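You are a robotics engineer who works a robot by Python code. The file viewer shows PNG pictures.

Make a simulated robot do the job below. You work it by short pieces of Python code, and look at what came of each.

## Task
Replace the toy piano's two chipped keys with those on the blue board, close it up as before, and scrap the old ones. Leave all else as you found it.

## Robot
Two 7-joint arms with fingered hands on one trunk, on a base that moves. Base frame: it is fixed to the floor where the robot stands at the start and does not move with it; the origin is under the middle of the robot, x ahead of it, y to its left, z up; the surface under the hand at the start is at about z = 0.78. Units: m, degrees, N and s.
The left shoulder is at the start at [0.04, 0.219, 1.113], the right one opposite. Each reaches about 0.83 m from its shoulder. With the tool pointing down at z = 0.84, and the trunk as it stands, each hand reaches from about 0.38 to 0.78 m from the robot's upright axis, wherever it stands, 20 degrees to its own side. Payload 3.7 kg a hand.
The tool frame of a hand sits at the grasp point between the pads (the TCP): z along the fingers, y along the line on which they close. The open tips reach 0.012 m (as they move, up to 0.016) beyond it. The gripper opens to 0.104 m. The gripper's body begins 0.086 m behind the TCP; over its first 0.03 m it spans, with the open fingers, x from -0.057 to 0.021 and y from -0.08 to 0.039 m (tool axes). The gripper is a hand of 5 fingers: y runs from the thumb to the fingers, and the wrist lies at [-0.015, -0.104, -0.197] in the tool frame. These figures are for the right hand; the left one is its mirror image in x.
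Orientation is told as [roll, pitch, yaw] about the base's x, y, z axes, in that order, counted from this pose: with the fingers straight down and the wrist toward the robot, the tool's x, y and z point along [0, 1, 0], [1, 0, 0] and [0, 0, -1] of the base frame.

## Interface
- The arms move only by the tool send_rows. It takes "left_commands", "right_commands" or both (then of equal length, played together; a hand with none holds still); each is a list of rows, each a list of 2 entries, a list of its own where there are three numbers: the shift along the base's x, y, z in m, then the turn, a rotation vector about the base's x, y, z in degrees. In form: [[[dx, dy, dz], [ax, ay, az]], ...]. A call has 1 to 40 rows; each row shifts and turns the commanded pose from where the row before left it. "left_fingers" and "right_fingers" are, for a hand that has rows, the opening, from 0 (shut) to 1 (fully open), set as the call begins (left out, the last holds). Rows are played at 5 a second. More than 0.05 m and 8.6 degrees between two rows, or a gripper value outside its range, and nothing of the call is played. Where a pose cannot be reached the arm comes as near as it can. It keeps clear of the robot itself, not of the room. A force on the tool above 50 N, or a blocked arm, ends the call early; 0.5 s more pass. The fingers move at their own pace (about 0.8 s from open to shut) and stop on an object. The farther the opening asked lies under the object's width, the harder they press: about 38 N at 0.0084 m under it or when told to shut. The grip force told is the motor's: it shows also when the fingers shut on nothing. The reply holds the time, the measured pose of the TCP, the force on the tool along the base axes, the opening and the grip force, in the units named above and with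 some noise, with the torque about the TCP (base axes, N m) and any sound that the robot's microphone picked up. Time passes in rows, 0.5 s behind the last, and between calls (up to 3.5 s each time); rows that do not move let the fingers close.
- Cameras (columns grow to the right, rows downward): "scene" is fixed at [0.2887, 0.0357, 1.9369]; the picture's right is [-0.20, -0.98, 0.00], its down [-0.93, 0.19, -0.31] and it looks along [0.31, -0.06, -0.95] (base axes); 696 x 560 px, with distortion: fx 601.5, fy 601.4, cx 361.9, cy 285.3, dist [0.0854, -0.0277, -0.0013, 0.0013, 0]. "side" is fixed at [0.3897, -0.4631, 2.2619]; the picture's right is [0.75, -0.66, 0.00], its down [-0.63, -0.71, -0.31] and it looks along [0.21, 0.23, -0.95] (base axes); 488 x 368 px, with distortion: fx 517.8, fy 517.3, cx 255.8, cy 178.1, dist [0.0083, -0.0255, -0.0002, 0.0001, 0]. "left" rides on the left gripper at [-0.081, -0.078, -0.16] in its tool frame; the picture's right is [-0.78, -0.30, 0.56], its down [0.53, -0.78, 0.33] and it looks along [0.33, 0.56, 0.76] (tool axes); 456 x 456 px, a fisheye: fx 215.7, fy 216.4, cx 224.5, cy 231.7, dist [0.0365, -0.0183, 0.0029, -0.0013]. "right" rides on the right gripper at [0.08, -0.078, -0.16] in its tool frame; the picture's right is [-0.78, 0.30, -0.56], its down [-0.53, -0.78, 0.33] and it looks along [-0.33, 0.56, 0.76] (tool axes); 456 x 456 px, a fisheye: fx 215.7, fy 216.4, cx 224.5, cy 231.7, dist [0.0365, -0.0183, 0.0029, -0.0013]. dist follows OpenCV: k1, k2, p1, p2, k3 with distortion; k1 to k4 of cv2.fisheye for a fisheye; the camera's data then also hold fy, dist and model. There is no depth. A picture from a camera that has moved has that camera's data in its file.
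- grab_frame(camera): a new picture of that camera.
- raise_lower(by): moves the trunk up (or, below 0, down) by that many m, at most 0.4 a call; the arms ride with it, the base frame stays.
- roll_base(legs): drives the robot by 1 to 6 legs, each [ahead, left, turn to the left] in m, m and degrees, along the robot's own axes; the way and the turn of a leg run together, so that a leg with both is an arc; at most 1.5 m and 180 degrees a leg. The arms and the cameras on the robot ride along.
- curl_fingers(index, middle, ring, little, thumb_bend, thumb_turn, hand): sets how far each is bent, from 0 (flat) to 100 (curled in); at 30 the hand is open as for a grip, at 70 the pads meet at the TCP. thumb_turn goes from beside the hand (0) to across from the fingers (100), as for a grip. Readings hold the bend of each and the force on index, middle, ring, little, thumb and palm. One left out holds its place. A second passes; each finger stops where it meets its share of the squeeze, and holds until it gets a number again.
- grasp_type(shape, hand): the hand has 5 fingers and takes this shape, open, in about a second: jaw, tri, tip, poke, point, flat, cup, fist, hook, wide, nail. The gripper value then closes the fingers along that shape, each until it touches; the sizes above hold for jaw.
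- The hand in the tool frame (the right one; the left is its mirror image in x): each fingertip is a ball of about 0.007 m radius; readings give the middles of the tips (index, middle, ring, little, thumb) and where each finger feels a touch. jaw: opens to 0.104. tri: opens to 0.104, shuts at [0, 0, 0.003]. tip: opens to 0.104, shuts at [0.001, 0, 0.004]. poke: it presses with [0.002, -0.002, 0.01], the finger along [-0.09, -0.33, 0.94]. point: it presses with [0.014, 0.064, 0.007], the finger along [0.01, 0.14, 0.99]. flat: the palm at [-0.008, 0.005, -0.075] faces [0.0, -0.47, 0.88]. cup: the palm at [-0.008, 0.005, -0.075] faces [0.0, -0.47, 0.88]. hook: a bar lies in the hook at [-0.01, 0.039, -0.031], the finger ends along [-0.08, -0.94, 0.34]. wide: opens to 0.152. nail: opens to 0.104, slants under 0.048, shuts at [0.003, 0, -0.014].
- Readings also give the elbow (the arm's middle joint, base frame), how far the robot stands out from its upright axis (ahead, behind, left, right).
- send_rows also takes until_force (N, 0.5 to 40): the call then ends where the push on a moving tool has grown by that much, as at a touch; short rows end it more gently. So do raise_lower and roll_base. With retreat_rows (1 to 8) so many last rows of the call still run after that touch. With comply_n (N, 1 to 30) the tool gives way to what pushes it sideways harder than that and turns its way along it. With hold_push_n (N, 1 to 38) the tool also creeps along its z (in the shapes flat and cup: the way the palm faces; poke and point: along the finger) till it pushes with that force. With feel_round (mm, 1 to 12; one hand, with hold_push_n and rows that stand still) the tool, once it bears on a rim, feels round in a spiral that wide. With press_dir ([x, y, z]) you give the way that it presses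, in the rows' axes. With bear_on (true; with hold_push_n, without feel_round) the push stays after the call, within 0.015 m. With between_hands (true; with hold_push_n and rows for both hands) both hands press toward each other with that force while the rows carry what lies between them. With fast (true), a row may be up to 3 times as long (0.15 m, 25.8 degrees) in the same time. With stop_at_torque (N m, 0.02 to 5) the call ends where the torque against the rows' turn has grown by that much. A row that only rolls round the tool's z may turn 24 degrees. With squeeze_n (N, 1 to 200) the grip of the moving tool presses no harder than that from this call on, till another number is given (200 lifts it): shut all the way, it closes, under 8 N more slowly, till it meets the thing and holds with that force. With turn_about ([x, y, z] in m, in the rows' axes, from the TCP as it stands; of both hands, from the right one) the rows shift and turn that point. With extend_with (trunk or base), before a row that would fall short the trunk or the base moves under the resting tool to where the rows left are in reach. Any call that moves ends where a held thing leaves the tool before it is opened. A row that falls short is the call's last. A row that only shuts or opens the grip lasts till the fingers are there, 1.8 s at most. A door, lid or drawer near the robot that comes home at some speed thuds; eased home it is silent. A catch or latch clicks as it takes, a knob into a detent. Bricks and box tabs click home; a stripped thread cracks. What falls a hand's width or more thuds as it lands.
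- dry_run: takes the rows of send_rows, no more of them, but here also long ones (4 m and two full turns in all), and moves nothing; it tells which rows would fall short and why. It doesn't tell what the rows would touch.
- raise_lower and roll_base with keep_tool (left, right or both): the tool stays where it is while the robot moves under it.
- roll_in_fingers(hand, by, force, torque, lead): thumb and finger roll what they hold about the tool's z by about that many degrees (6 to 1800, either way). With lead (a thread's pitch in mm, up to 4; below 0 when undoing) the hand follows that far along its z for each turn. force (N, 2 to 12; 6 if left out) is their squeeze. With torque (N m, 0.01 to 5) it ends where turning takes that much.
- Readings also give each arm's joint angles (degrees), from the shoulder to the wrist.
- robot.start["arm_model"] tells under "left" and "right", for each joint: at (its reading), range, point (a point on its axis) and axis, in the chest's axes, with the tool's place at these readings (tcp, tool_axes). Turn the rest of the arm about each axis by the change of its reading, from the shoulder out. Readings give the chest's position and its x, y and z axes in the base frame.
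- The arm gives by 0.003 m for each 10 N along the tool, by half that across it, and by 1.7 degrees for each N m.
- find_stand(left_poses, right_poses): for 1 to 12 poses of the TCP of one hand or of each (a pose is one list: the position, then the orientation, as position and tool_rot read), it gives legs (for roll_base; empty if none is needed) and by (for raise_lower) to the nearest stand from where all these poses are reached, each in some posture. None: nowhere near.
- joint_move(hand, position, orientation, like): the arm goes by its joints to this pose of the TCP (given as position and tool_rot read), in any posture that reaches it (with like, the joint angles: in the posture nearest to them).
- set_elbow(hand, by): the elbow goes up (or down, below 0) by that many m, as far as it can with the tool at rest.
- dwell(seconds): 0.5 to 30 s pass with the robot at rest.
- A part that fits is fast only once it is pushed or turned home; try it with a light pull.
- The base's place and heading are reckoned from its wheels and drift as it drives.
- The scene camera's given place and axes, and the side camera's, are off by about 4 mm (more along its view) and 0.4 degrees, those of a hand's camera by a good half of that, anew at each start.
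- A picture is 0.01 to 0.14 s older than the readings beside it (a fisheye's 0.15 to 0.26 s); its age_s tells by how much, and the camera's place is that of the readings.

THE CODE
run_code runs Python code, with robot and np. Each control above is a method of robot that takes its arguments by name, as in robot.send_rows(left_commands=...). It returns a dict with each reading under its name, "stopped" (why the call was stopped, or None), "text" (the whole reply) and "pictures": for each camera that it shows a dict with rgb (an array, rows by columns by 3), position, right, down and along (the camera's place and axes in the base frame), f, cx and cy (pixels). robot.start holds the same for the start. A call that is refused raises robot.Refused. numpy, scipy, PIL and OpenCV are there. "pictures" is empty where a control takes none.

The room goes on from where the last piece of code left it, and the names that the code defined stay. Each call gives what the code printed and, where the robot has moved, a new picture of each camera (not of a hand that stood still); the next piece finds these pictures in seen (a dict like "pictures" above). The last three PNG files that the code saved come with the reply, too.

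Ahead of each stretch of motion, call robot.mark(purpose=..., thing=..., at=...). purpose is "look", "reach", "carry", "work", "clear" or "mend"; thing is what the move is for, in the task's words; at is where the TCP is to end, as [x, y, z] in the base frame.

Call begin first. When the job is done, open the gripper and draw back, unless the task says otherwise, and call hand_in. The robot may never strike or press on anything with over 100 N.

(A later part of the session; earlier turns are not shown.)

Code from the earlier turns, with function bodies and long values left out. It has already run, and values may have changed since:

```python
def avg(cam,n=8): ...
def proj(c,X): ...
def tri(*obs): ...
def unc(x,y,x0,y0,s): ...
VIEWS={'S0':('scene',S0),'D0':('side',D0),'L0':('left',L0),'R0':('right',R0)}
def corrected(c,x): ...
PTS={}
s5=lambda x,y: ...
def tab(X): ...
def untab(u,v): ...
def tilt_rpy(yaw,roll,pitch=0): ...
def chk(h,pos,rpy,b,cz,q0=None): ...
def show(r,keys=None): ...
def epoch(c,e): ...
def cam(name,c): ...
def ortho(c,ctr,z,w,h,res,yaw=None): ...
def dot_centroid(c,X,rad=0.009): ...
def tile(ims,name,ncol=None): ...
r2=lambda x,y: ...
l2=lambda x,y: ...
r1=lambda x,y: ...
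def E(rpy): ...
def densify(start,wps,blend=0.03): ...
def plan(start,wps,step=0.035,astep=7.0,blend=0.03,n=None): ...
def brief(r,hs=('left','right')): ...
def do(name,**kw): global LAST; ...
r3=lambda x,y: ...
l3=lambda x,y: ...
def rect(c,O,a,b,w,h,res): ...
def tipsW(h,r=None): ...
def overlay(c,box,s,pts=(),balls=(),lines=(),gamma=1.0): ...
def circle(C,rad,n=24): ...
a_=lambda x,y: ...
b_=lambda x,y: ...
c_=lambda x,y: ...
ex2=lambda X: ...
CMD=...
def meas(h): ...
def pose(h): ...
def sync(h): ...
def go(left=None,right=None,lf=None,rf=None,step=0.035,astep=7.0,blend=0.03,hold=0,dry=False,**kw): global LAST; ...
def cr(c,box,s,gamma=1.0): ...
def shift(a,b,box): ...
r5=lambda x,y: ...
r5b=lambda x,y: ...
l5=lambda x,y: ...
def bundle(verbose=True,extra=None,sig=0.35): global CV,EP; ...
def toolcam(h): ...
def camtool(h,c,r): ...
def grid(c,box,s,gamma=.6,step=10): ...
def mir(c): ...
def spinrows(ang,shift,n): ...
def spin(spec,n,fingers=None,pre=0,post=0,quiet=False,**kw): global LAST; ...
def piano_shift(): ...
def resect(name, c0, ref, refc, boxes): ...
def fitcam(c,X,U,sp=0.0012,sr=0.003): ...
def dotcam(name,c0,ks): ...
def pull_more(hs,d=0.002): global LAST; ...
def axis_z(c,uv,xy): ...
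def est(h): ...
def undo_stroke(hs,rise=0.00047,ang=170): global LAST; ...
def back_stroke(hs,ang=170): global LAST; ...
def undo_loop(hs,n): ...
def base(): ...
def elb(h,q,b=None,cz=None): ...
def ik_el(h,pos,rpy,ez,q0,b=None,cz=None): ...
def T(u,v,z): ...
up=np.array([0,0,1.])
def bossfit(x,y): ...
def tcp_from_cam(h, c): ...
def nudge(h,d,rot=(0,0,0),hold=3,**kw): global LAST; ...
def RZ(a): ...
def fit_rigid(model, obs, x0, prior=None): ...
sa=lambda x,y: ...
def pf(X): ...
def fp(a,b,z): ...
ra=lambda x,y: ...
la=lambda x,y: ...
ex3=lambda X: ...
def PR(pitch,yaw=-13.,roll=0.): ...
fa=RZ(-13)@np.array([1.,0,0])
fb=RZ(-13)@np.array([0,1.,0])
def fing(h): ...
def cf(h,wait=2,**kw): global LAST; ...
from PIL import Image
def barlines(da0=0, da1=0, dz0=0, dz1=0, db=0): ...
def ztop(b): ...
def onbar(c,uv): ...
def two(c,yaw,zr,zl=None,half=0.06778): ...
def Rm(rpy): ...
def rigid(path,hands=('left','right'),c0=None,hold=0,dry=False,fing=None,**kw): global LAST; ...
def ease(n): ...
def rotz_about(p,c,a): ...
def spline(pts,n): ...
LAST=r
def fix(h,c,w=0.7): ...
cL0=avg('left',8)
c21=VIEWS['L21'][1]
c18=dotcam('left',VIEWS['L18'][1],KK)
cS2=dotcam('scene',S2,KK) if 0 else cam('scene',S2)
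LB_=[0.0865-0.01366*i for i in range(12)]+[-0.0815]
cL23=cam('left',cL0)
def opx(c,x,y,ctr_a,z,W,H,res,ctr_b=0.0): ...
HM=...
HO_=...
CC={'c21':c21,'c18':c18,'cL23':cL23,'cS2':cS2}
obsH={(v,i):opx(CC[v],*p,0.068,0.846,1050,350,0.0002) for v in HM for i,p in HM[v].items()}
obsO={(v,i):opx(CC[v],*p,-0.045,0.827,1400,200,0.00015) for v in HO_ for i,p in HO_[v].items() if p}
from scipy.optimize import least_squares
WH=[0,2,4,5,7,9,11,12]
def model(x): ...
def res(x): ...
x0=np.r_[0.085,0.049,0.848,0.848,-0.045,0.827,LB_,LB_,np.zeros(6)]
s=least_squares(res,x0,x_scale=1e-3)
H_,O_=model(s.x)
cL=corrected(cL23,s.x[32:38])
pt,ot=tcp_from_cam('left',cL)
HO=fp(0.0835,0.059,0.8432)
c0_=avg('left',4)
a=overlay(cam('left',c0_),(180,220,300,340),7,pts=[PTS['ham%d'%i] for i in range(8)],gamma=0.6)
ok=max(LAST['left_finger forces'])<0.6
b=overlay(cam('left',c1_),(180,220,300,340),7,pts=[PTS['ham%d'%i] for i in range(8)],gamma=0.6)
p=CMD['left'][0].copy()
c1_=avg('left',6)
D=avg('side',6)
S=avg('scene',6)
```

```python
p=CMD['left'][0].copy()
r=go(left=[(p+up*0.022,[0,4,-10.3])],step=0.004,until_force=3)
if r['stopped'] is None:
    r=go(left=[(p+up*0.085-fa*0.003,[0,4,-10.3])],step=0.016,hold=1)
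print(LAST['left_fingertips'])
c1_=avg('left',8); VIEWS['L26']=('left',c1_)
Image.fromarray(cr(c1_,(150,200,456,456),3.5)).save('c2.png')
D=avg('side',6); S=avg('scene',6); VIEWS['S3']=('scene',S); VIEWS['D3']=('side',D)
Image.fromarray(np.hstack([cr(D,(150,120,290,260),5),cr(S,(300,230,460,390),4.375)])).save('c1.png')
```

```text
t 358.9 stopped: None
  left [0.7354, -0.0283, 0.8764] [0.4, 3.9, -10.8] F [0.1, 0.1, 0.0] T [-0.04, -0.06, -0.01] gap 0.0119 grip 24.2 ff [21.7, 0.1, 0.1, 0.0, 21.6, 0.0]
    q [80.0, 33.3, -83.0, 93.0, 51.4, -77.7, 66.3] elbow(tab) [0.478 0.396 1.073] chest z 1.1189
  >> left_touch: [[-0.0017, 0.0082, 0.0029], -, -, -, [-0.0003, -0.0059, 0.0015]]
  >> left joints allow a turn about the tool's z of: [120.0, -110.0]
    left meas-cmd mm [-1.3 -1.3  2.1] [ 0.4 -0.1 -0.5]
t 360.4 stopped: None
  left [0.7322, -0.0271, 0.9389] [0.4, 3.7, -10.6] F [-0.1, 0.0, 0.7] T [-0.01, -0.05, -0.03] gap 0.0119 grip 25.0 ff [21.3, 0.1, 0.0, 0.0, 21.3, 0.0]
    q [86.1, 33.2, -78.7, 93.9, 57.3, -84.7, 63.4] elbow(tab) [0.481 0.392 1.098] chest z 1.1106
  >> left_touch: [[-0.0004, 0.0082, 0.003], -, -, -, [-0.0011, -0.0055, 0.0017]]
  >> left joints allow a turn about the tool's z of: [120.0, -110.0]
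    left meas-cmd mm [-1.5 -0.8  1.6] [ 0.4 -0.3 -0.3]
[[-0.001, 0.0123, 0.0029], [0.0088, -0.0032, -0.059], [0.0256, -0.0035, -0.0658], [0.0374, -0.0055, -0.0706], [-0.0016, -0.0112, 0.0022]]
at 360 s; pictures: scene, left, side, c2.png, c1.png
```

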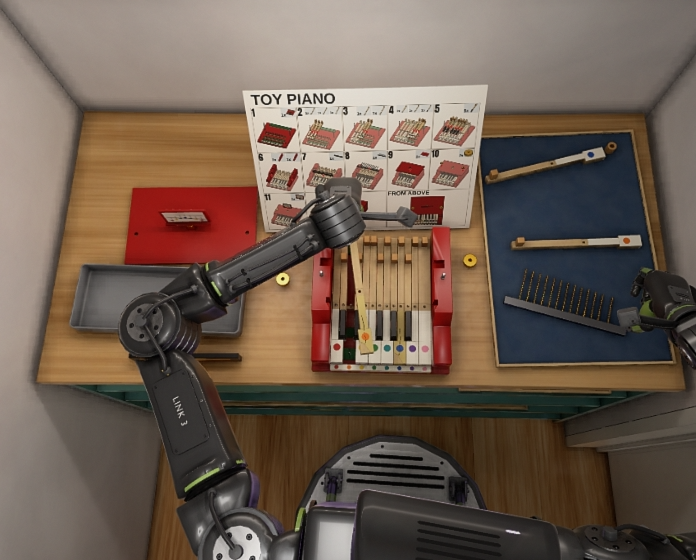

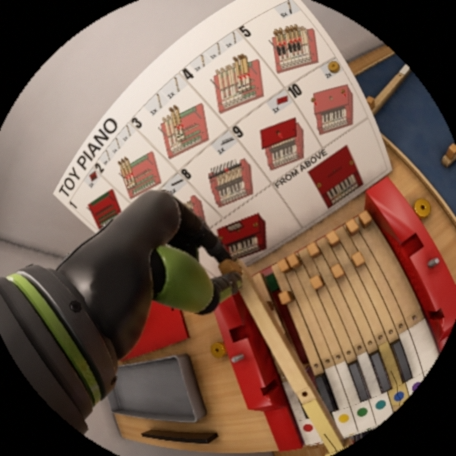

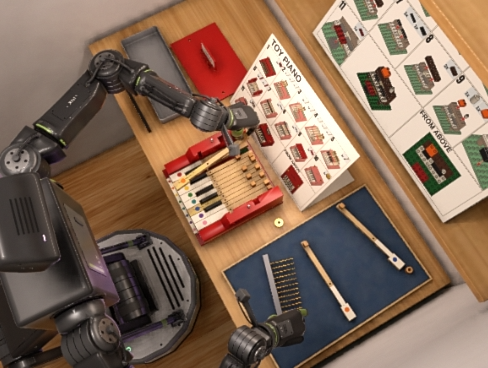

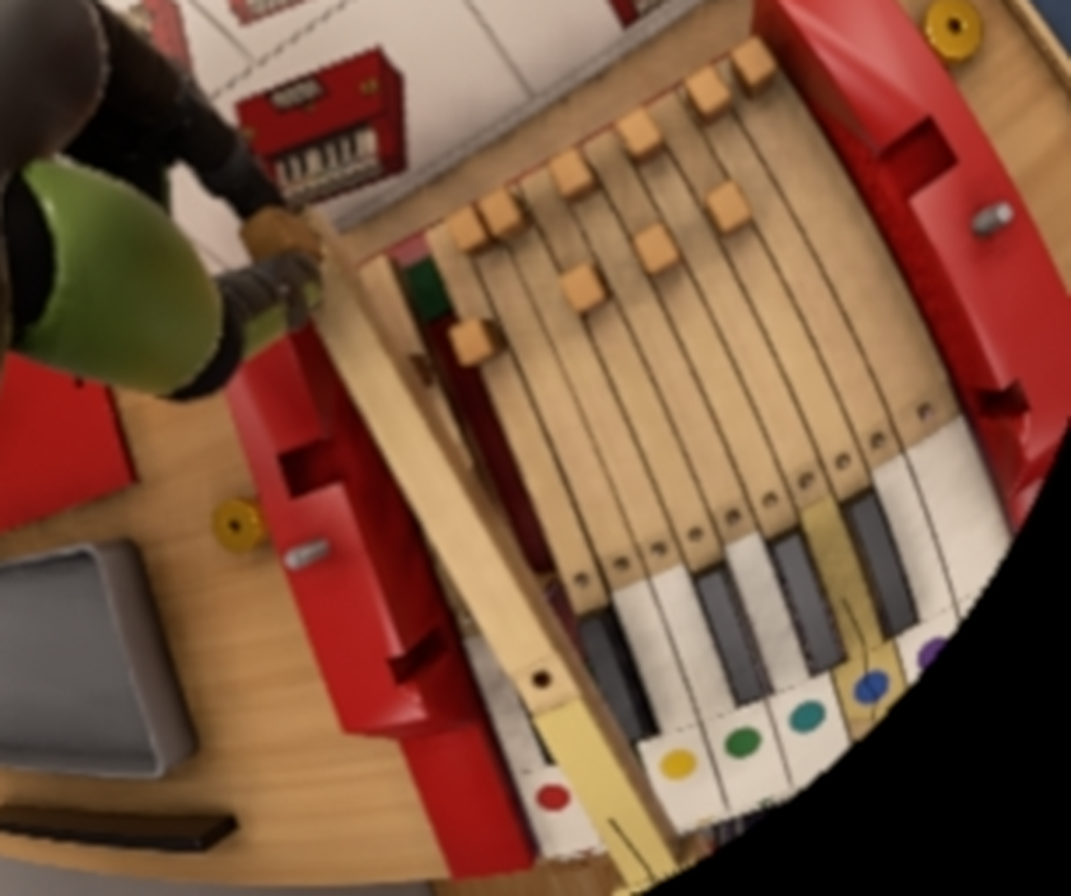

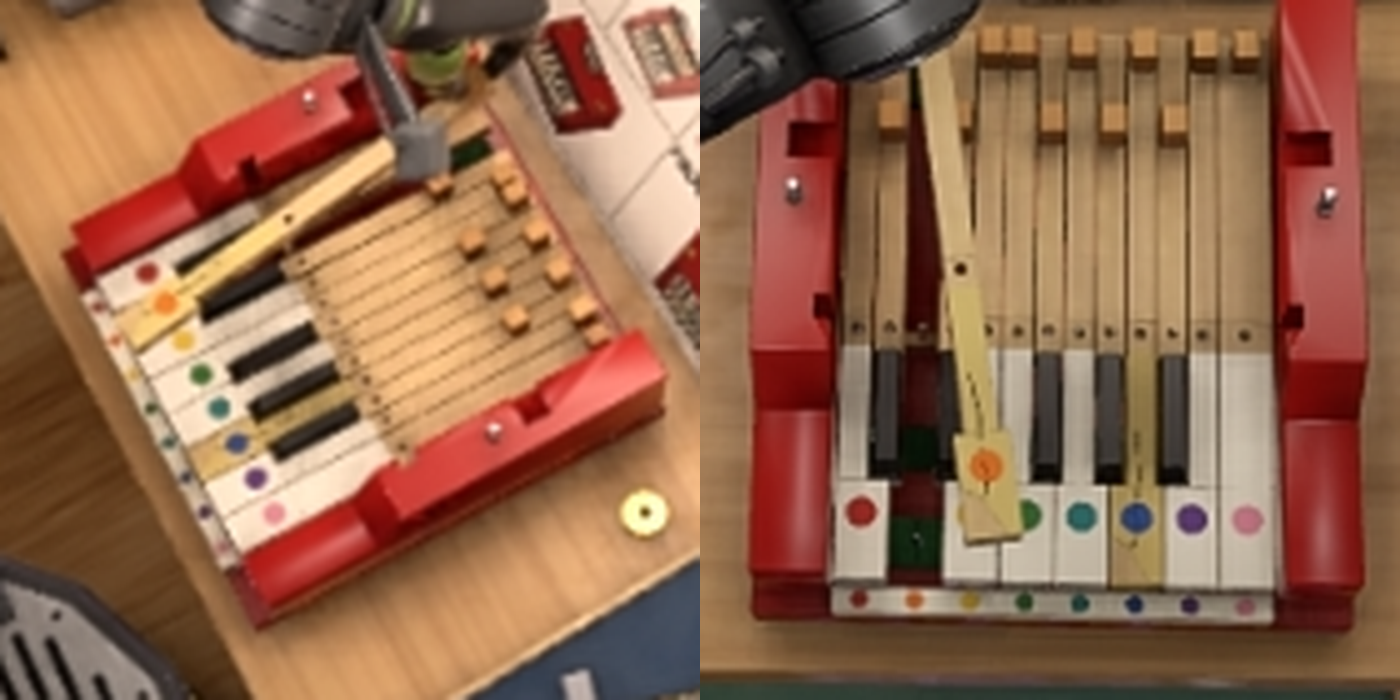

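```python
cS=cam('scene',S); cD=cam('side',D)
cL=dotcam('left',c1_,['red','yellow','green','teal'])
def u2(x,y,x0,y0,s): return unc(x,y,x0,y0,s)
hole=tri((cS,u2(961-700,268,300,230,4.375)),(cD,u2(288,218,150,120,5)),(cL,u2(542,680,150,200,3.5)))
dot=tri((cS,u2(986-700,466,300,230,4.375)),(cD,u2(165,303,150,120,5)))
print(pf(hole[0]),hole[1],pf(dot[0]),dot[1]); pt,ot=tcp_from_cam('left',cL); print(pf(pt),ot,pf(CMD['left'][0]))
a=ortho(cS,fp(-0.09,0.05,0.805),0.805,0.09,0.16,0.00015)[0]
a=(255*(a/255.)**0.55).astype(np.uint8)
b=cr(cL,(280,340,350,410),15,0.55)
tile([a,b],'c1.png')
```

```text
[-0.046   0.0395  0.9181] [array([0.3, 0.3]), array([0.4, 0.2]), array([-0.5,  0.1])] [-0.1274  0.0278  0.921 ] [array([0.1, 0.1]), array([ 0.1, -0.1])]
[0.0805 0.0587 0.9352] [  0.3872   3.7941 -10.739 ] [0.0805 0.0587 0.9373]
at 360 s; pictures: none, as the robot has not moved
```

```python
Image.fromarray(a).save('c1.png'); Image.fromarray(b).save('c2.png')
```

```text
at 360 s; pictures: c1.png, c2.png
```

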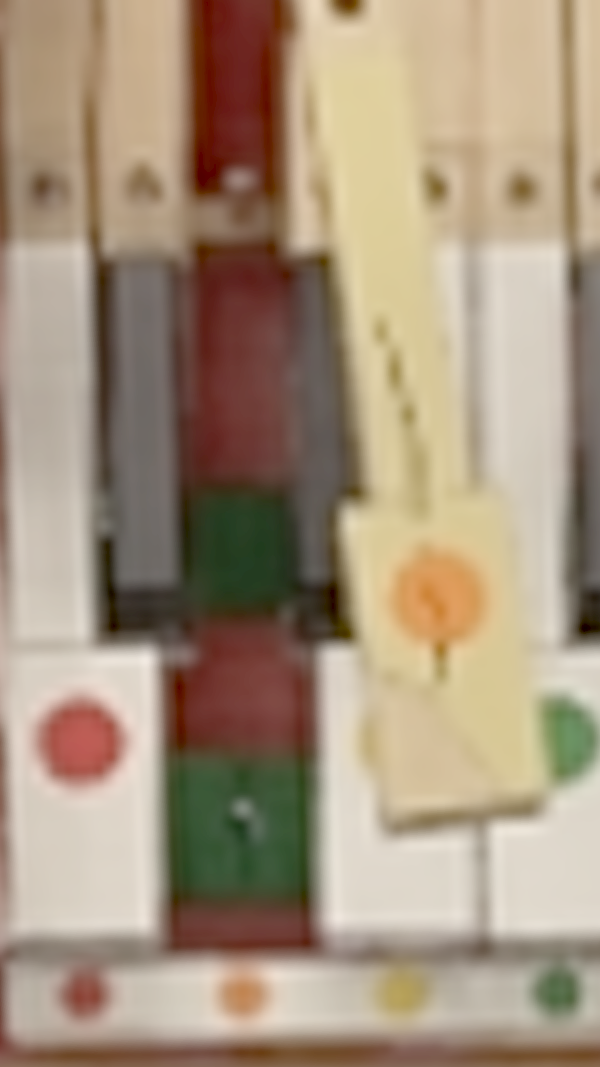

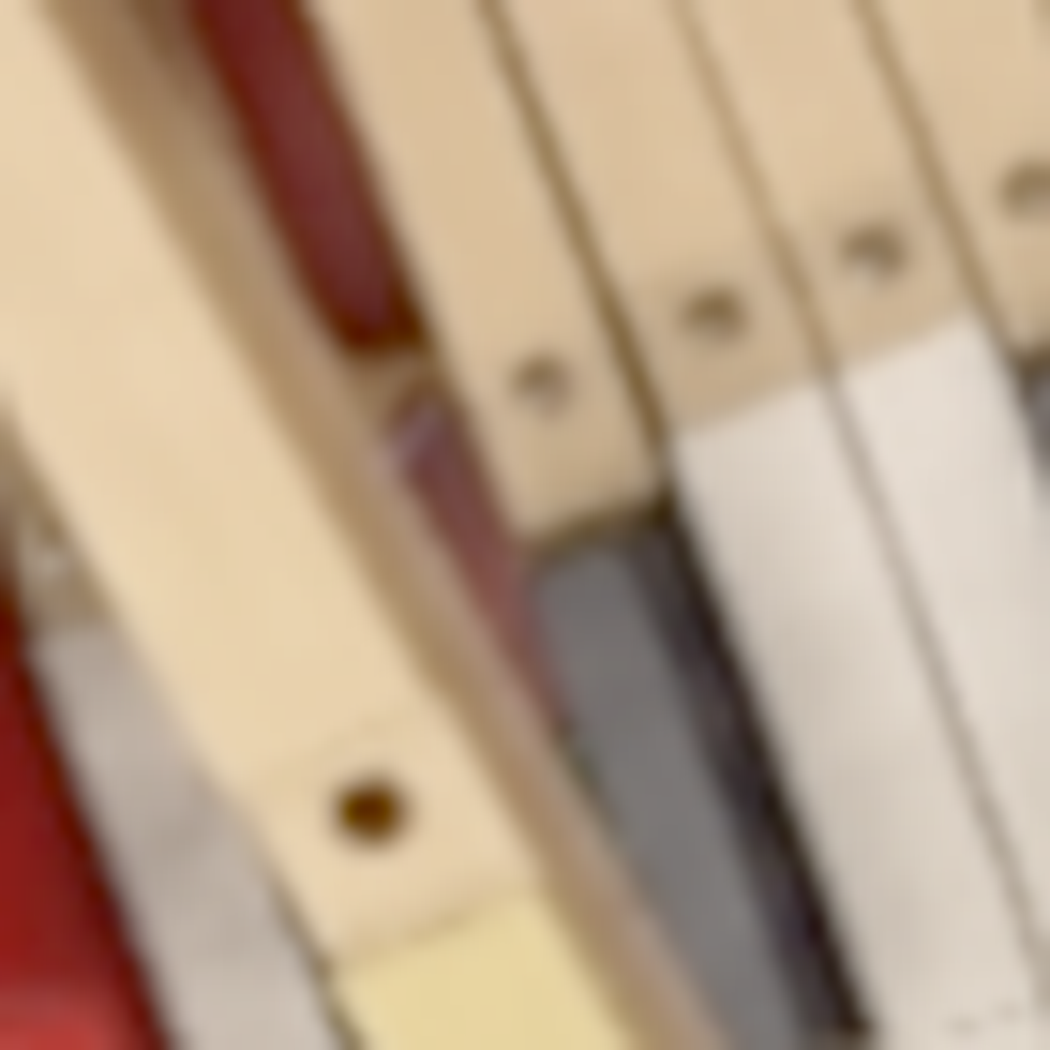

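```python
KP1=T(0.718,0.311,0.8105)
W=[(T(0.718,0.29,0.94),[0,4,-16]),(KP1+up*0.07,[0,4,-16.5]),(KP1+up*0.012,[0,4,-16.5])]
r=go(left=W,step=0.022,hold=1)
S=avg('scene',4); c1_=avg('left',4)
Image.fromarray(np.hstack([cr(c1_,(120,180,400,456),2.9)[:800],cr(S,(200,210,360,370),5)])).save('c1.png')
print(LAST['left_fingertips'])
```

```text
t 363.5 stopped: None
  left [0.7666, 0.1489, 0.824] [0.3, 3.7, -16.8] F [0.1, -0.3, -1.1] T [-0.02, -0.03, -0.01] gap 0.0119 grip 24.7 ff [22.7, 0.0, 0.0, 0.0, 22.6, 0.0]
    q [71.7, 58.0, -79.9, 94.0, 58.7, -58.5, 40.9] elbow(tab) [0.385 0.498 1.058] chest z 1.1106
  >> left_touch: [[-0.0009, 0.0078, 0.0031], -, -, -, [-0.0017, -0.0065, 0.0021]]
  >> left joints allow a turn about the tool's z of: [100.0, -140.0]
    left meas-cmd mm [-1.4 -0.7  1.5] [ 0.3 -0.3 -0.3]
[[-0.001, 0.0123, 0.0029], [0.0088, -0.0032, -0.059], [0.0256, -0.0035, -0.0658], [0.0374, -0.0055, -0.0706], [-0.0014, -0.0111, 0.0019]]
at 364 s; pictures: scene, left, side, c1.png
```

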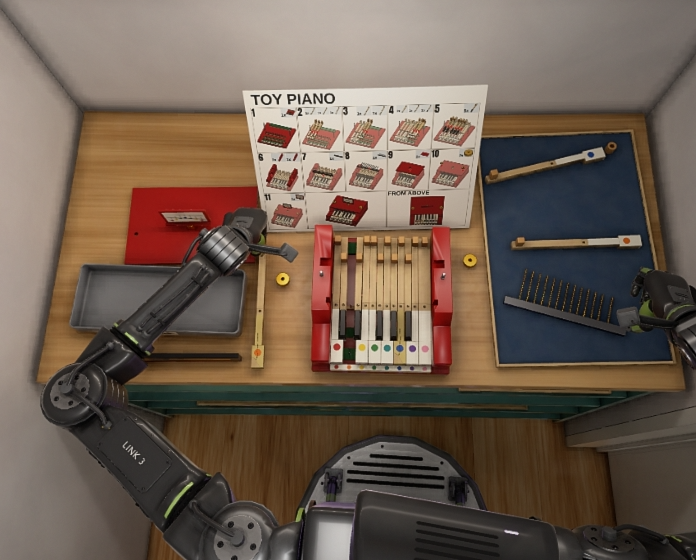

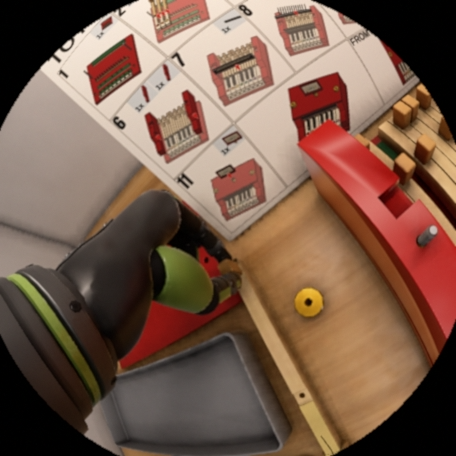

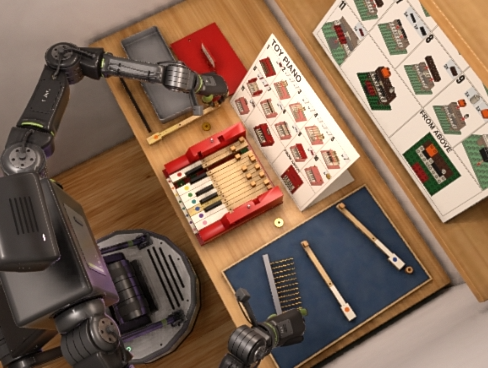

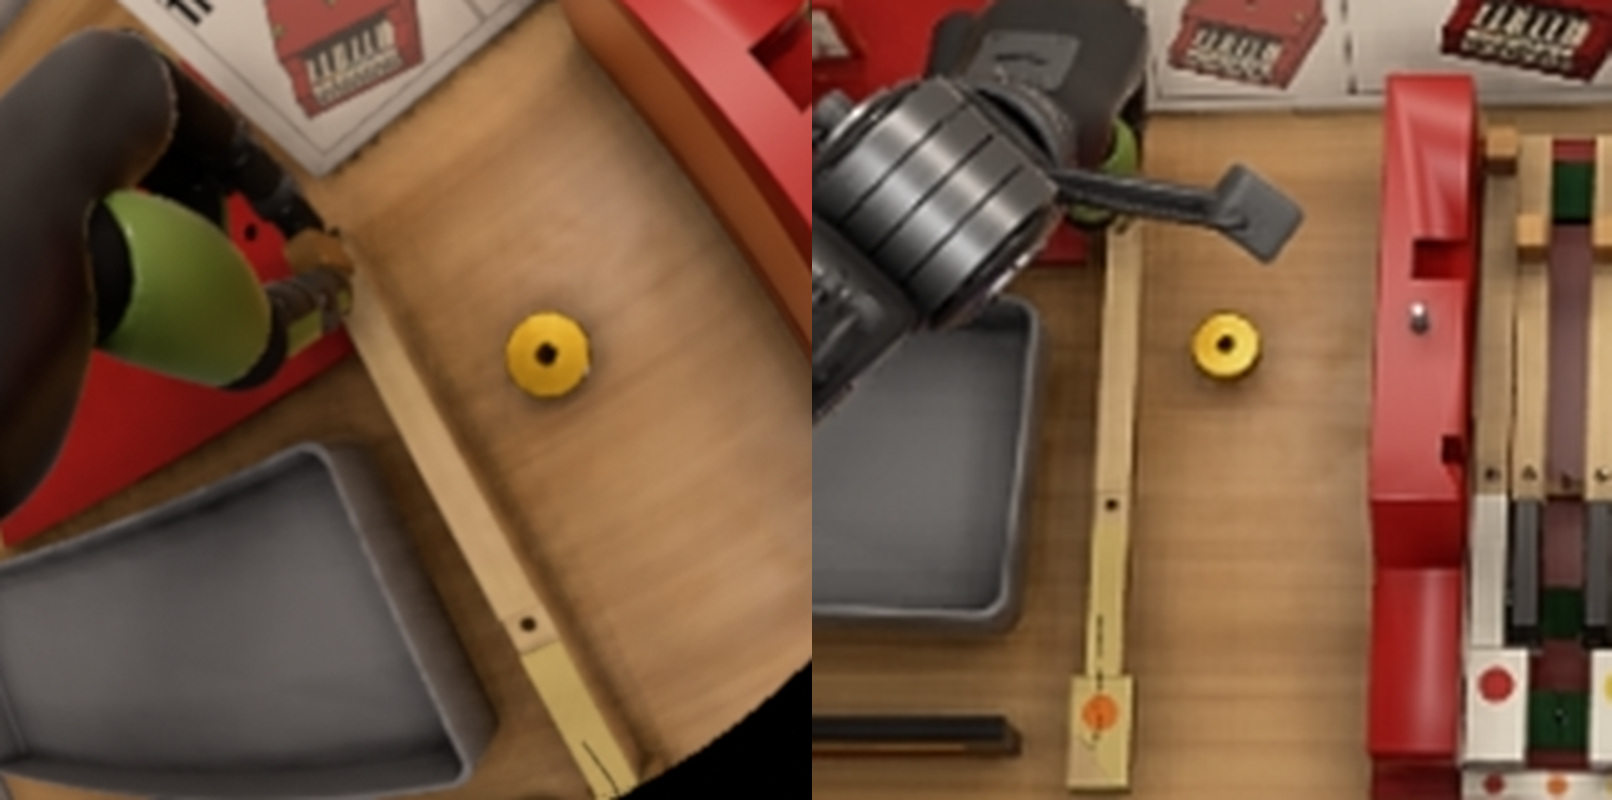

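```python
r=go(left=[(KP1-up*0.006,[0,4,-16.5])],step=0.003,until_force=2.0)
OLD1=(CMD['left'][0].copy(),CMD['left'][1].copy(),meas('left'),base())
robot.mark(purpose='clear',thing='chipped orange key',at=(CMD['left'][0]+up*0.04).tolist())
r=go(left=[(CMD['left'][0]-up*0.0003,CMD['left'][1])],lf=0.23,hold=3)
c1_=avg('left',6); VIEWS['L27']=('left',c1_)
p=CMD['left'][0].copy()
HB=fp(0.0838,-0.036,0.8432)
robot.mark(purpose='reach',thing='chipped blue key',at=HB.tolist())
W=[(p+up*0.03,CMD['left'][1]),(p+up*0.105,[0,4.5,-15]),(fp(0.08,0.05,0.92),[0,6,-13]),(HB+up*0.05,[0,6.5,-13]),(HB+up*0.03,[0,6.5,-13])]
r=go(left=W,step=0.03,hold=1)
c2_=avg('left',8); VIEWS['L28']=('left',c2_)
Image.fromarray(np.hstack([cr(c1_,(150,200,406,456),3.2),cr(c2_,(150,200,406,456),3.2)])).save('c1.png')
```

```text
t 365.4 stopped: stopped in row 7 (left hand): the force on the tool changed by as much as was asked; the commanded pose now lies on the row's line, as far along as the tool got
  left [0.7669, 0.1491, 0.8127] [0.2, 3.7, -16.9] F [-0.2, 0.1, 0.8] T [-0.03, -0.04, 0.01] gap 0.0118 grip 24.8 ff [22.3, 0.1, 0.0, 0.1, 22.3, 0.1]
    q [70.4, 57.6, -80.0, 93.3, 57.7, -57.3, 41.2] elbow(tab) [0.386 0.497 1.054] chest z 1.1106
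  >> left_touch: [[-0.0015, 0.0078, 0.0039], -, -, -, [-0.0001, -0.0071, 0.0027]]
  >> left joints allow a turn about the tool's z of: [100.0, -140.0]
  >> stopped in row 7 (left hand): the force on the tool changed by as much as was asked; the commanded pose now lies on the row's line, as far along as the tool got
    left meas-cmd mm [-1.1 -0.5  0.1] [ 0.2 -0.3 -0.4]
t 367.9 stopped: None
  left [0.7667, 0.1488, 0.812] [0.2, 3.6, -16.8] F [-0.5, -0.5, -0.5] T [0.04, 0.03, 0.01] gap 0.0223 grip 0.0 ff [0.1, 0.0, 0.1, 0.0, 0.0, 0.0]
    q [70.3, 57.4, -80.1, 93.4, 57.5, -57.3, 41.4] elbow(tab) [0.386 0.495 1.052] chest z 1.1106
  >> left_mean force: [0.21, 0.12, -0.16]
  >> right_mean force: [-0.03, -0.01, -0.08]
  >> left joints allow a turn about the tool's z of: [100.0, -140.0]
    left meas-cmd mm [-1.3 -0.8 -0.3] [ 0.2 -0.4 -0.3]
t 371.2 stopped: None
  left [0.7146, -0.1198, 0.8719] [0.4, 6.1, -13.4] F [0.5, 0.0, 0.4] T [0.01, 0.0, 0.0] gap 0.0223 grip 0.1 ff [0.0, 0.0, 0.0, 0.0, 0.0, 0.1]
    q [80.1, 17.8, -81.4, 82.1, 51.5, -81.3, 66.3] elbow(tab) [0.504 0.309 1.064] chest z 1.1129
  >> left joints allow a turn about the tool's z of: [100.0, -80.0]
    left meas-cmd mm [-1.1 -0.4 -1.3] [ 0.4 -0.4 -0.4]
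at 371 s; pictures: scene, left, side, c1.png
```

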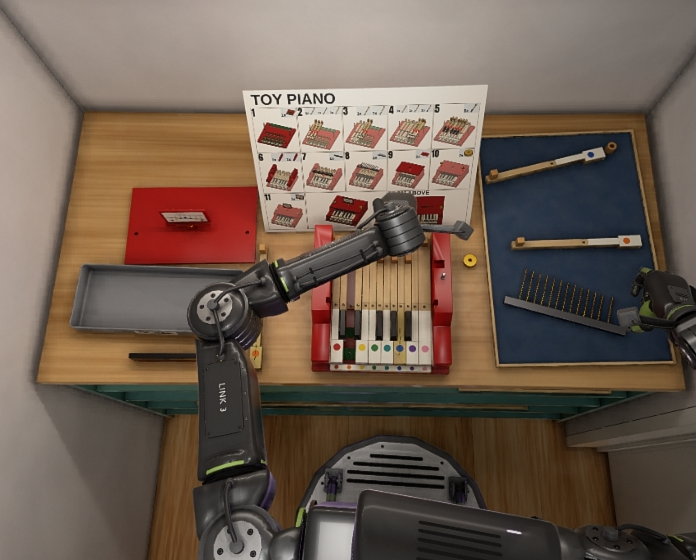

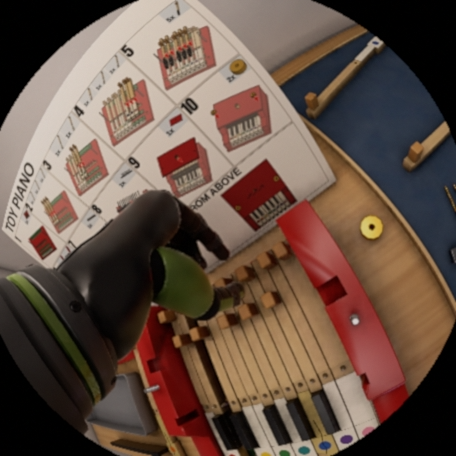

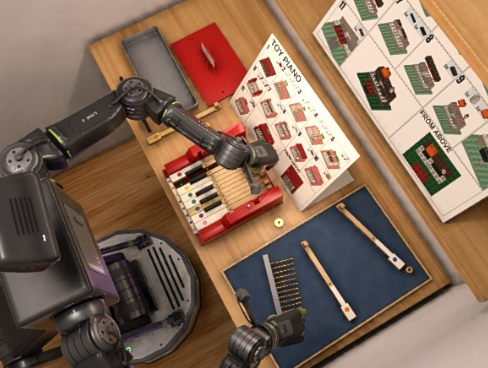

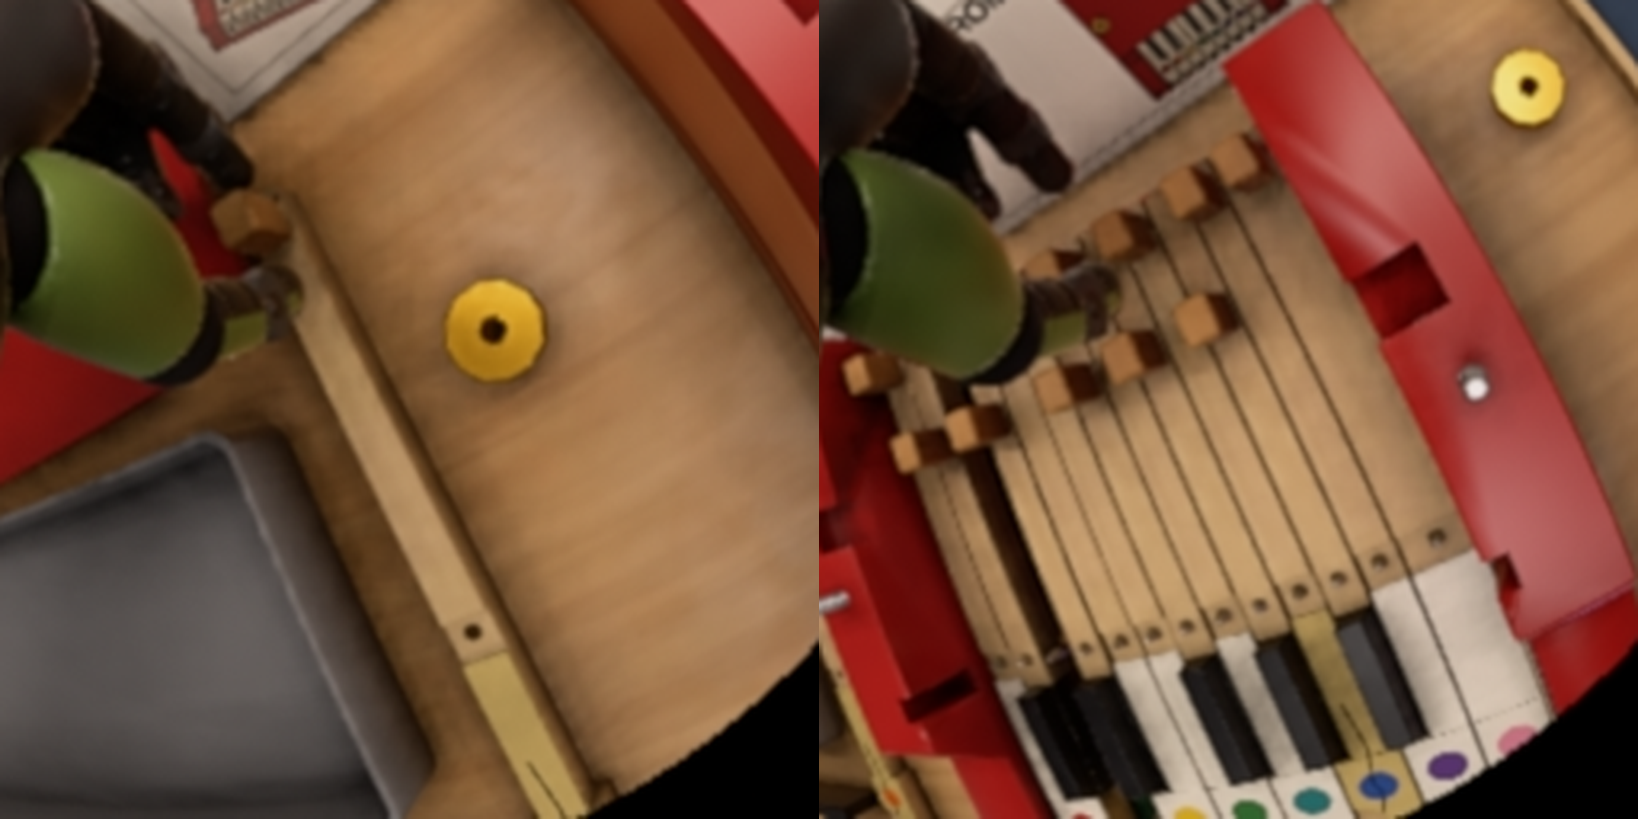

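```python
def pick(name,c0,picks,x0,y0,s,xoff=0,dots=()):
    c=cam(name,c0); X=[PTS[k] for k in picks]; U=[unc(p[0]-xoff,p[1],x0,y0,s) for p in picks.values()]
    d=fitcam(c,X,U)
    if dots:
        d=fitcam(c,X+[PTS[k] for k in dots],U+[dot_centroid(d,PTS[k]) for k in dots])
    print('rms',round(d['rms'],2)); return d
cL=pick('left',c2_,{'ham9':(1118,238),'ham11':(1186,195),'ham12':(1237,162),'ham10':(1200,320),'ham8':(1125,357),'ham6':(1057,388),'hole12':(1437,537),'hole11':(1379,561),'hole10':(1339,578),'hole9':(1299,591),'hole8':(1261,605),'hole7':(1223,615),'hole6':(1188,626),'hole5':(1153,633),'hole4':(1121,640),'studR':(1475,387)},150,200,3.2,819,dots=['teal','purple'])
pt,ot=tcp_from_cam('left',cL); print(pf(pt),ot,pf(CMD['left'][0]),LAST['left_fingertips'])
fix('left',cL,0.8)
HB=fp(0.0832,-0.036,0.8432)
r=go(left=[(HB+up*0.016,[0,6.8,-13]),(HB,[0,6.8,-13])],step=0.007,blend=0.003,hold=1)
ok=max(LAST['left_finger forces'])<0.6
if ok:
    r=go(left=[(HB+up*0.0001,[0,6.8,-13])],lf=0,hold=5,squeeze_n=15)
print(LAST['left_fingertips'])
c1_=avg('left',6); VIEWS['L29']=('left',c1_)
Image.fromarray(cr(c1_,(150,200,456,456),3.5)).save('c2.png')
```

```text
rms 0.34
[ 0.0843 -0.0359  0.8773] [  0.1204   5.5545 -13.1435] [ 0.0838 -0.036   0.8732] [[0.0007, 0.019, 0.0041], [0.0074, -0.0036, -0.0469], [0.0253, -0.0074, -0.0554], [0.0365, -0.0088, -0.0624], [-0.0001, -0.0206, 0.0038]]
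t 373.1 stopped: None
  left [0.7144, -0.1208, 0.8388] [0.5, 6.5, -13.4] F [0.0, -1.7, 0.7] T [-0.01, 0.0, -0.02] gap 0.0223 grip 0.0 ff [0.0, 0.1, 0.0, 0.1, 0.0, 0.0]
    q [77.8, 17.6, -83.8, 81.0, 50.0, -78.1, 67.4] elbow(tab) [0.504 0.31  1.05 ] chest z 1.1124
  >> left joints allow a turn about the tool's z of: [100.0, -80.0]
    left meas-cmd mm [-0.7 -1.6 -4.4] [ 0.5 -0.3 -0.4]
t 375.5 stopped: None
  left [0.7156, -0.1207, 0.8404] [0.4, 6.2, -13.1] F [1.7, 1.2, 0.7] T [0.02, -0.16, 0.16] gap 0.0081 grip 15.0 ff [15.9, 0.0, 0.0, 0.0, 13.4, 0.0]
    q [77.9, 17.6, -83.8, 81.0, 49.8, -78.3, 67.7] elbow(tab) [0.504 0.31  1.05 ] chest z 1.1124
  >> left_mean force: [1.25, 0.08, 0.12]
  >> left_touch: [[-0.0095, 0.0096, 0.0094], -, -, -, [-0.003, -0.0067, 0.0035]]
  >> right_mean force: [0.01, -0.28, -0.08]
  >> left joints allow a turn about the tool's z of: [100.0, -80.0]
    left meas-cmd mm [ 0.5 -1.5 -2.9] [ 0.4 -0.6 -0.1]
[[-0.0065, 0.0108, 0.0057], [0.0072, -0.002, -0.0586], [0.0251, -0.0052, -0.065], [0.0364, -0.0061, -0.0695], [-0.003, -0.0121, 0.003]]
at 376 s; pictures: scene, left, side, c2.png
```

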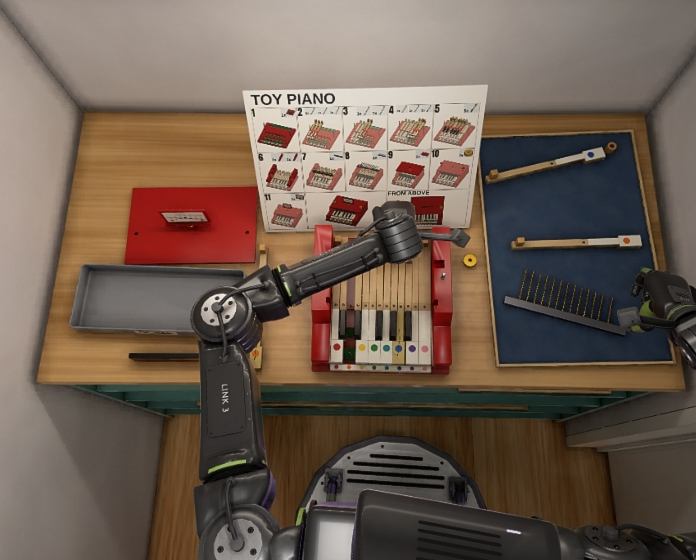

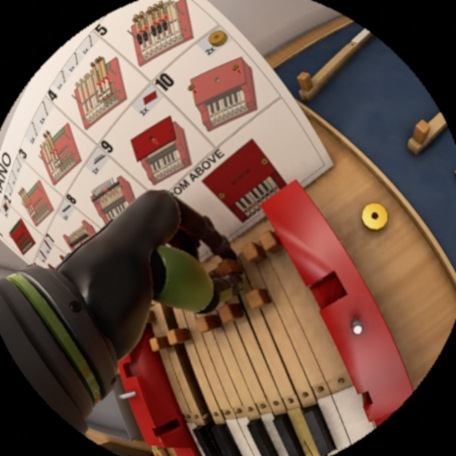

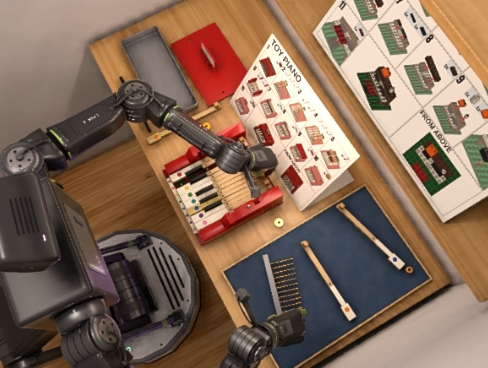

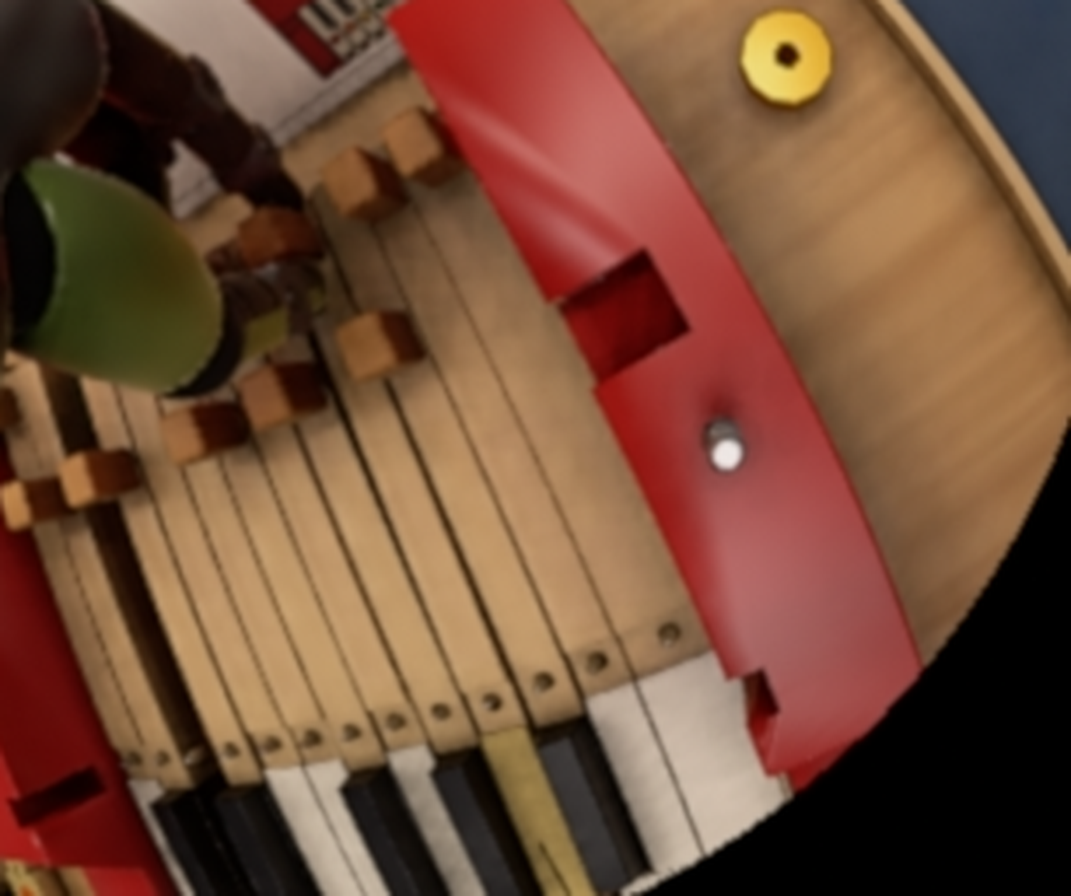

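```python
robot.mark(purpose='mend',thing='chipped blue key',at=HB.tolist())
p=CMD['left'][0].copy()
r=go(left=[(p+up*0.0002,CMD['left'][1])],lf=0.23,hold=1)
r=go(left=[(p+up*0.005,CMD['left'][1])],step=0.003,hold=2)
print(LAST['left_fingertips'])
c1_=avg('left',8); VIEWS['L30']=('left',c1_)
cc=cam('left',c1_)
Image.fromarray(overlay(cc,(150,200,456,456),3.5,pts=[PTS['ham%d'%i] for i in range(13)]+[PTS['hole%d'%i] for i in range(13)]+[PTS['studR']],gamma=0.7)).save('c2.png')
```

```text
t 377.0 stopped: None
  left [0.7133, -0.1212, 0.8393] [0.5, 6.6, -13.3] F [0.2, 0.4, -0.8] T [0.02, -0.03, -0.03] gap 0.0229 grip 0.0 ff [0.0, 0.0, 0.0, 0.0, 0.0, 0.0]
    q [77.8, 17.6, -83.7, 80.9, 50.1, -78.2, 67.3] elbow(tab) [0.504 0.31  1.05 ] chest z 1.1124
  >> left joints allow a turn about the tool's z of: [100.0, -80.0]
    left meas-cmd mm [-1.8 -2.  -4.2] [ 0.5 -0.2 -0.3]
t 378.0 stopped: None
  left [0.7125, -0.1222, 0.8455] [0.5, 6.6, -13.3] F [0.2, 0.3, 0.3] T [-0.01, 0.01, 0.01] gap 0.0229 grip 0.1 ff [0.1, 0.1, 0.0, 0.0, 0.1, 0.0]
    q [78.3, 17.7, -83.4, 81.3, 50.4, -78.8, 67.2] elbow(tab) [0.502 0.308 1.051] chest z 1.1124
  >> left_mean force: [-0.14, 0.11, -0.7]
  >> right_mean force: [-0.38, -0.3, 0.32]
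  >> left joints allow a turn about the tool's z of: [100.0, -80.0]
    left meas-cmd mm [-2.6 -3.  -2.8] [ 0.5 -0.2 -0.3]
[[0.0, 0.019, 0.005], [0.0089, -0.0041, -0.0472], [0.0233, -0.0068, -0.0548], [0.0354, -0.0079, -0.0628], [-0.0016, -0.0196, 0.0033]]
at 378 s; pictures: scene, left, side, c2.png
```

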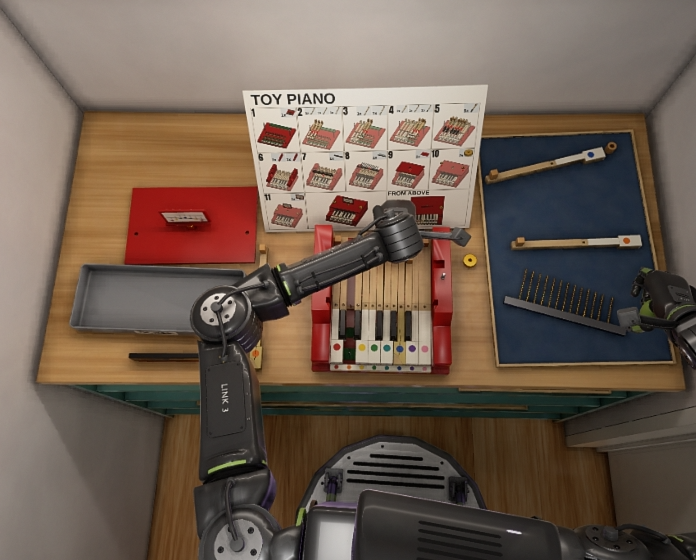

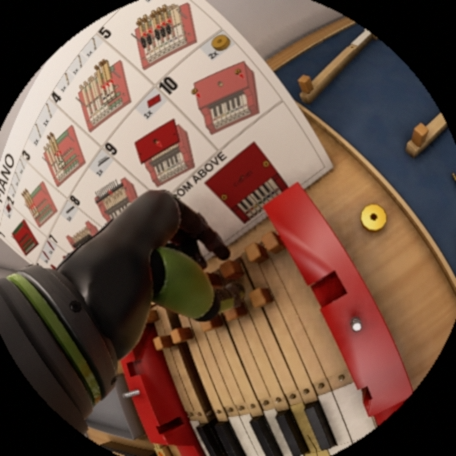

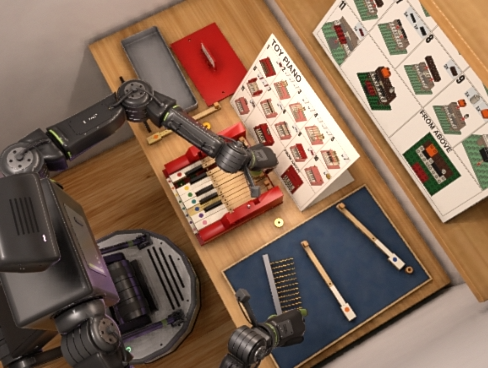

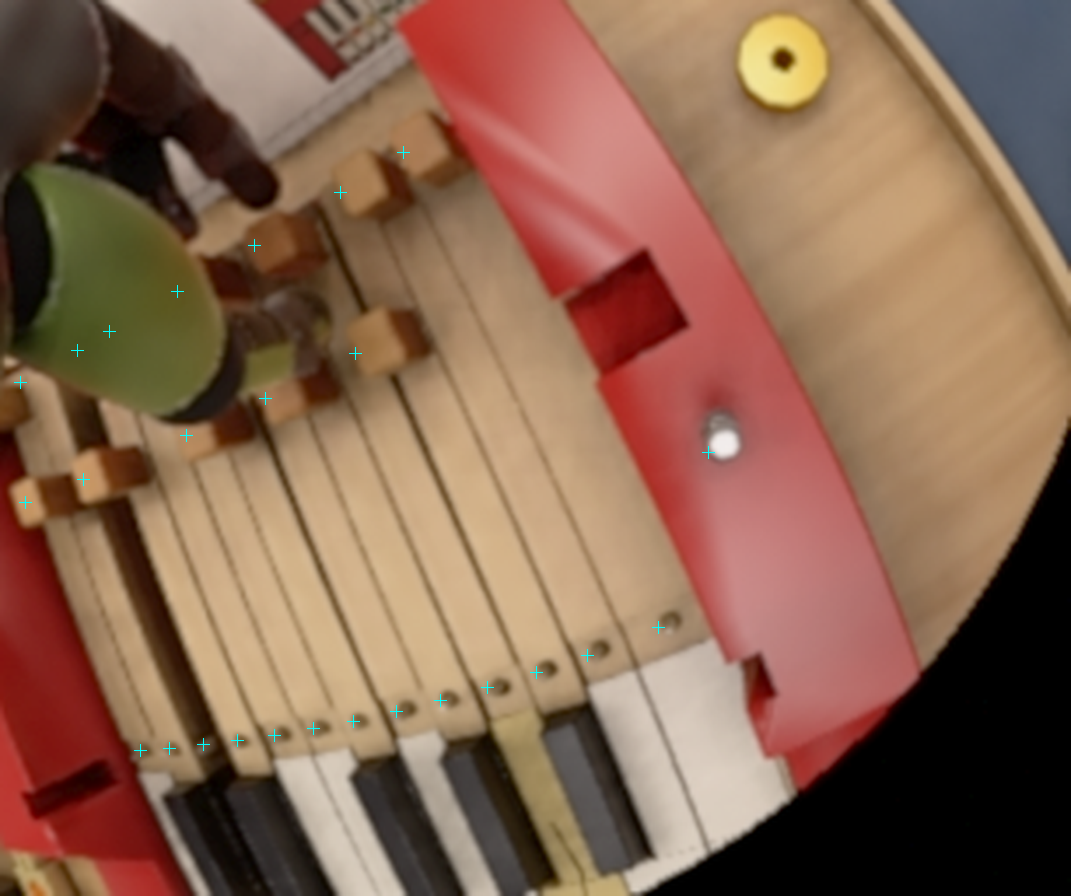

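```python
def fitT(c,X,U,rs=0.002):
    X=np.array(X);U=np.array(U)
    f=lambda x: np.r_[(proj(corrected(c,x),X)-U).ravel(),x[3:]/rs*0.3]
    s=least_squares(f,np.zeros(6),x_scale=1e-3,loss='soft_l1',f_scale=0.5); d=corrected(c,s.x); d['rms']=float(np.sqrt(np.mean(s.fun**2))); d['x']=s.x; d['res']=np.round(proj(d,X)-U,1); return d
# which half of the correction vector is the shift?
t=corrected(cc,np.array([0.001,0,0,0,0,0])); print(np.array(t['position'])-cc['position'], np.array(t['along'])-cc['along'])
pk={'ham9':(273,241),'ham11':(358,183),'ham12':(420,143),'ham10':(372,343),'ham3':(94,476),'ham1':(30,501),'hole12':(670,622),'hole11':(598,650),'hole10':(546,669),'hole9':(499,687),'hole8':(449,699),'hole7':(406,709),'hole6':(360,721),'hole5':(320,727),'hole4':(281,733),'hole3':(242,739),'studR':(723,443)}
X=[PTS[k] for k in pk]; U=[unc(*p,150,200,3.5) for p in pk.values()]
for rs in (0.0005,0.002,0.1):
    d=fitT(cc,X,U,rs); pt,ot=tcp_from_cam('left',d); print(rs,pf(pt),ot,d['rms'],np.round(d['x'],4))
print(d['res'].T); print(pf(meas('left')[0]),meas('left')[1])
```

```text
[-0.0005 -0.0007 -0.0005] [ 0. -0.  0.]
0.0005 [ 0.0828 -0.0354  0.8445] [  0.2452   6.5372 -13.2284] 0.830627615579242 [-0.0023  0.0018  0.001   0.      0.0002  0.0013]
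0.002 [ 0.0829 -0.0347  0.8456] [ -0.0748   6.2316 -12.895 ] 0.6483608569271443 [-0.0037  0.0023  0.0004 -0.0027  0.0001  0.0109]
0.1 [ 0.0829 -0.0348  0.8465] [ -0.2366   5.8727 -12.9211] 0.5564371131591056 [-0.004   0.0032 -0.0007 -0.0087  0.0011  0.0142]
[[-1.  -0.4  0.2 -0.4 -0.4  0.7 -0.1  0.   0.2 -0.4  0.2 -0.3  0.3  0.2  0.   0.2  1.2]
 [-0.6  1.   1.1  1.2 -0.6 -1.   0.5  0.5  0.2 -0.6 -0.2  0.1 -0.5 -0.   0.2  0.  -0.9]]
[ 0.0814 -0.0395  0.8455] [  0.5   6.6 -13.3]
at 378 s; pictures: none, as the robot has not moved
```

```python
d=fitT(cc,X,U,0.001); fix('left',d,1.0)
p=fp(0.0832,-0.0359,0.8438)
r=go(left=[(p,CMD['left'][1])],lf=0,hold=5,squeeze_n=15)
print(LAST['left_fingertips'])
c1_=avg('left',6); VIEWS['L31']=('left',c1_)
ft=np.array(LAST['left_fingertips']); okg=abs(ft[0,0]-ft[4,0])<0.0025 and LAST['left_finger_gap']>0.009
if okg:
    robot.mark(purpose='carry',thing='chipped blue key',at=T(0.72,0.232,0.81).tolist())
    r=go(left=[(p+up*0.012,CMD['left'][1])],step=0.003,until_force=3,hold=1)
    print(LAST['left_fingertips'])
c2_=avg('left',6); VIEWS['L32']=('left',c2_)
Image.fromarray(np.hstack([cr(c1_,(170,200,400,456),3.5,0.7),cr(c2_,(170,200,400,456),3.5,0.7)])).save('c2.png')
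```

```text
t 379.7 stopped: None
  left [0.7103, -0.1244, 0.8449] [0.4, 6.8, -13.4] F [-6.3, 1.2, -0.9] T [-0.02, -0.01, 0.04] gap 0.0088 grip 15.2 ff [0.0, 0.0, 0.0, 0.0, 10.2, 0.0]
    q [78.0, 17.5, -83.5, 81.4, 50.4, -78.8, 67.4] elbow(tab) [0.503 0.311 1.051] chest z 1.1118
  >> left_mean force: [-0.34, 0.51, 0.27]
  >> left_touch: [-, -, -, -, [0.0005, -0.0023, 0.0001]]
  >> right_mean force: [0.03, -0.34, -0.1]
  >> left joints allow a turn about the tool's z of: [100.0, -80.0]
    left meas-cmd mm [-4.8 -5.3  1.1] [ 0.4  0.  -0.4]
[[-0.0055, -0.0039, -0.0023], [0.0092, -0.0043, -0.0538], [0.0241, -0.0067, -0.0607], [0.0349, -0.0079, -0.0671], [0.0023, -0.0059, 0.0008]]
at 380 s; pictures: scene, left, side, c2.png
```

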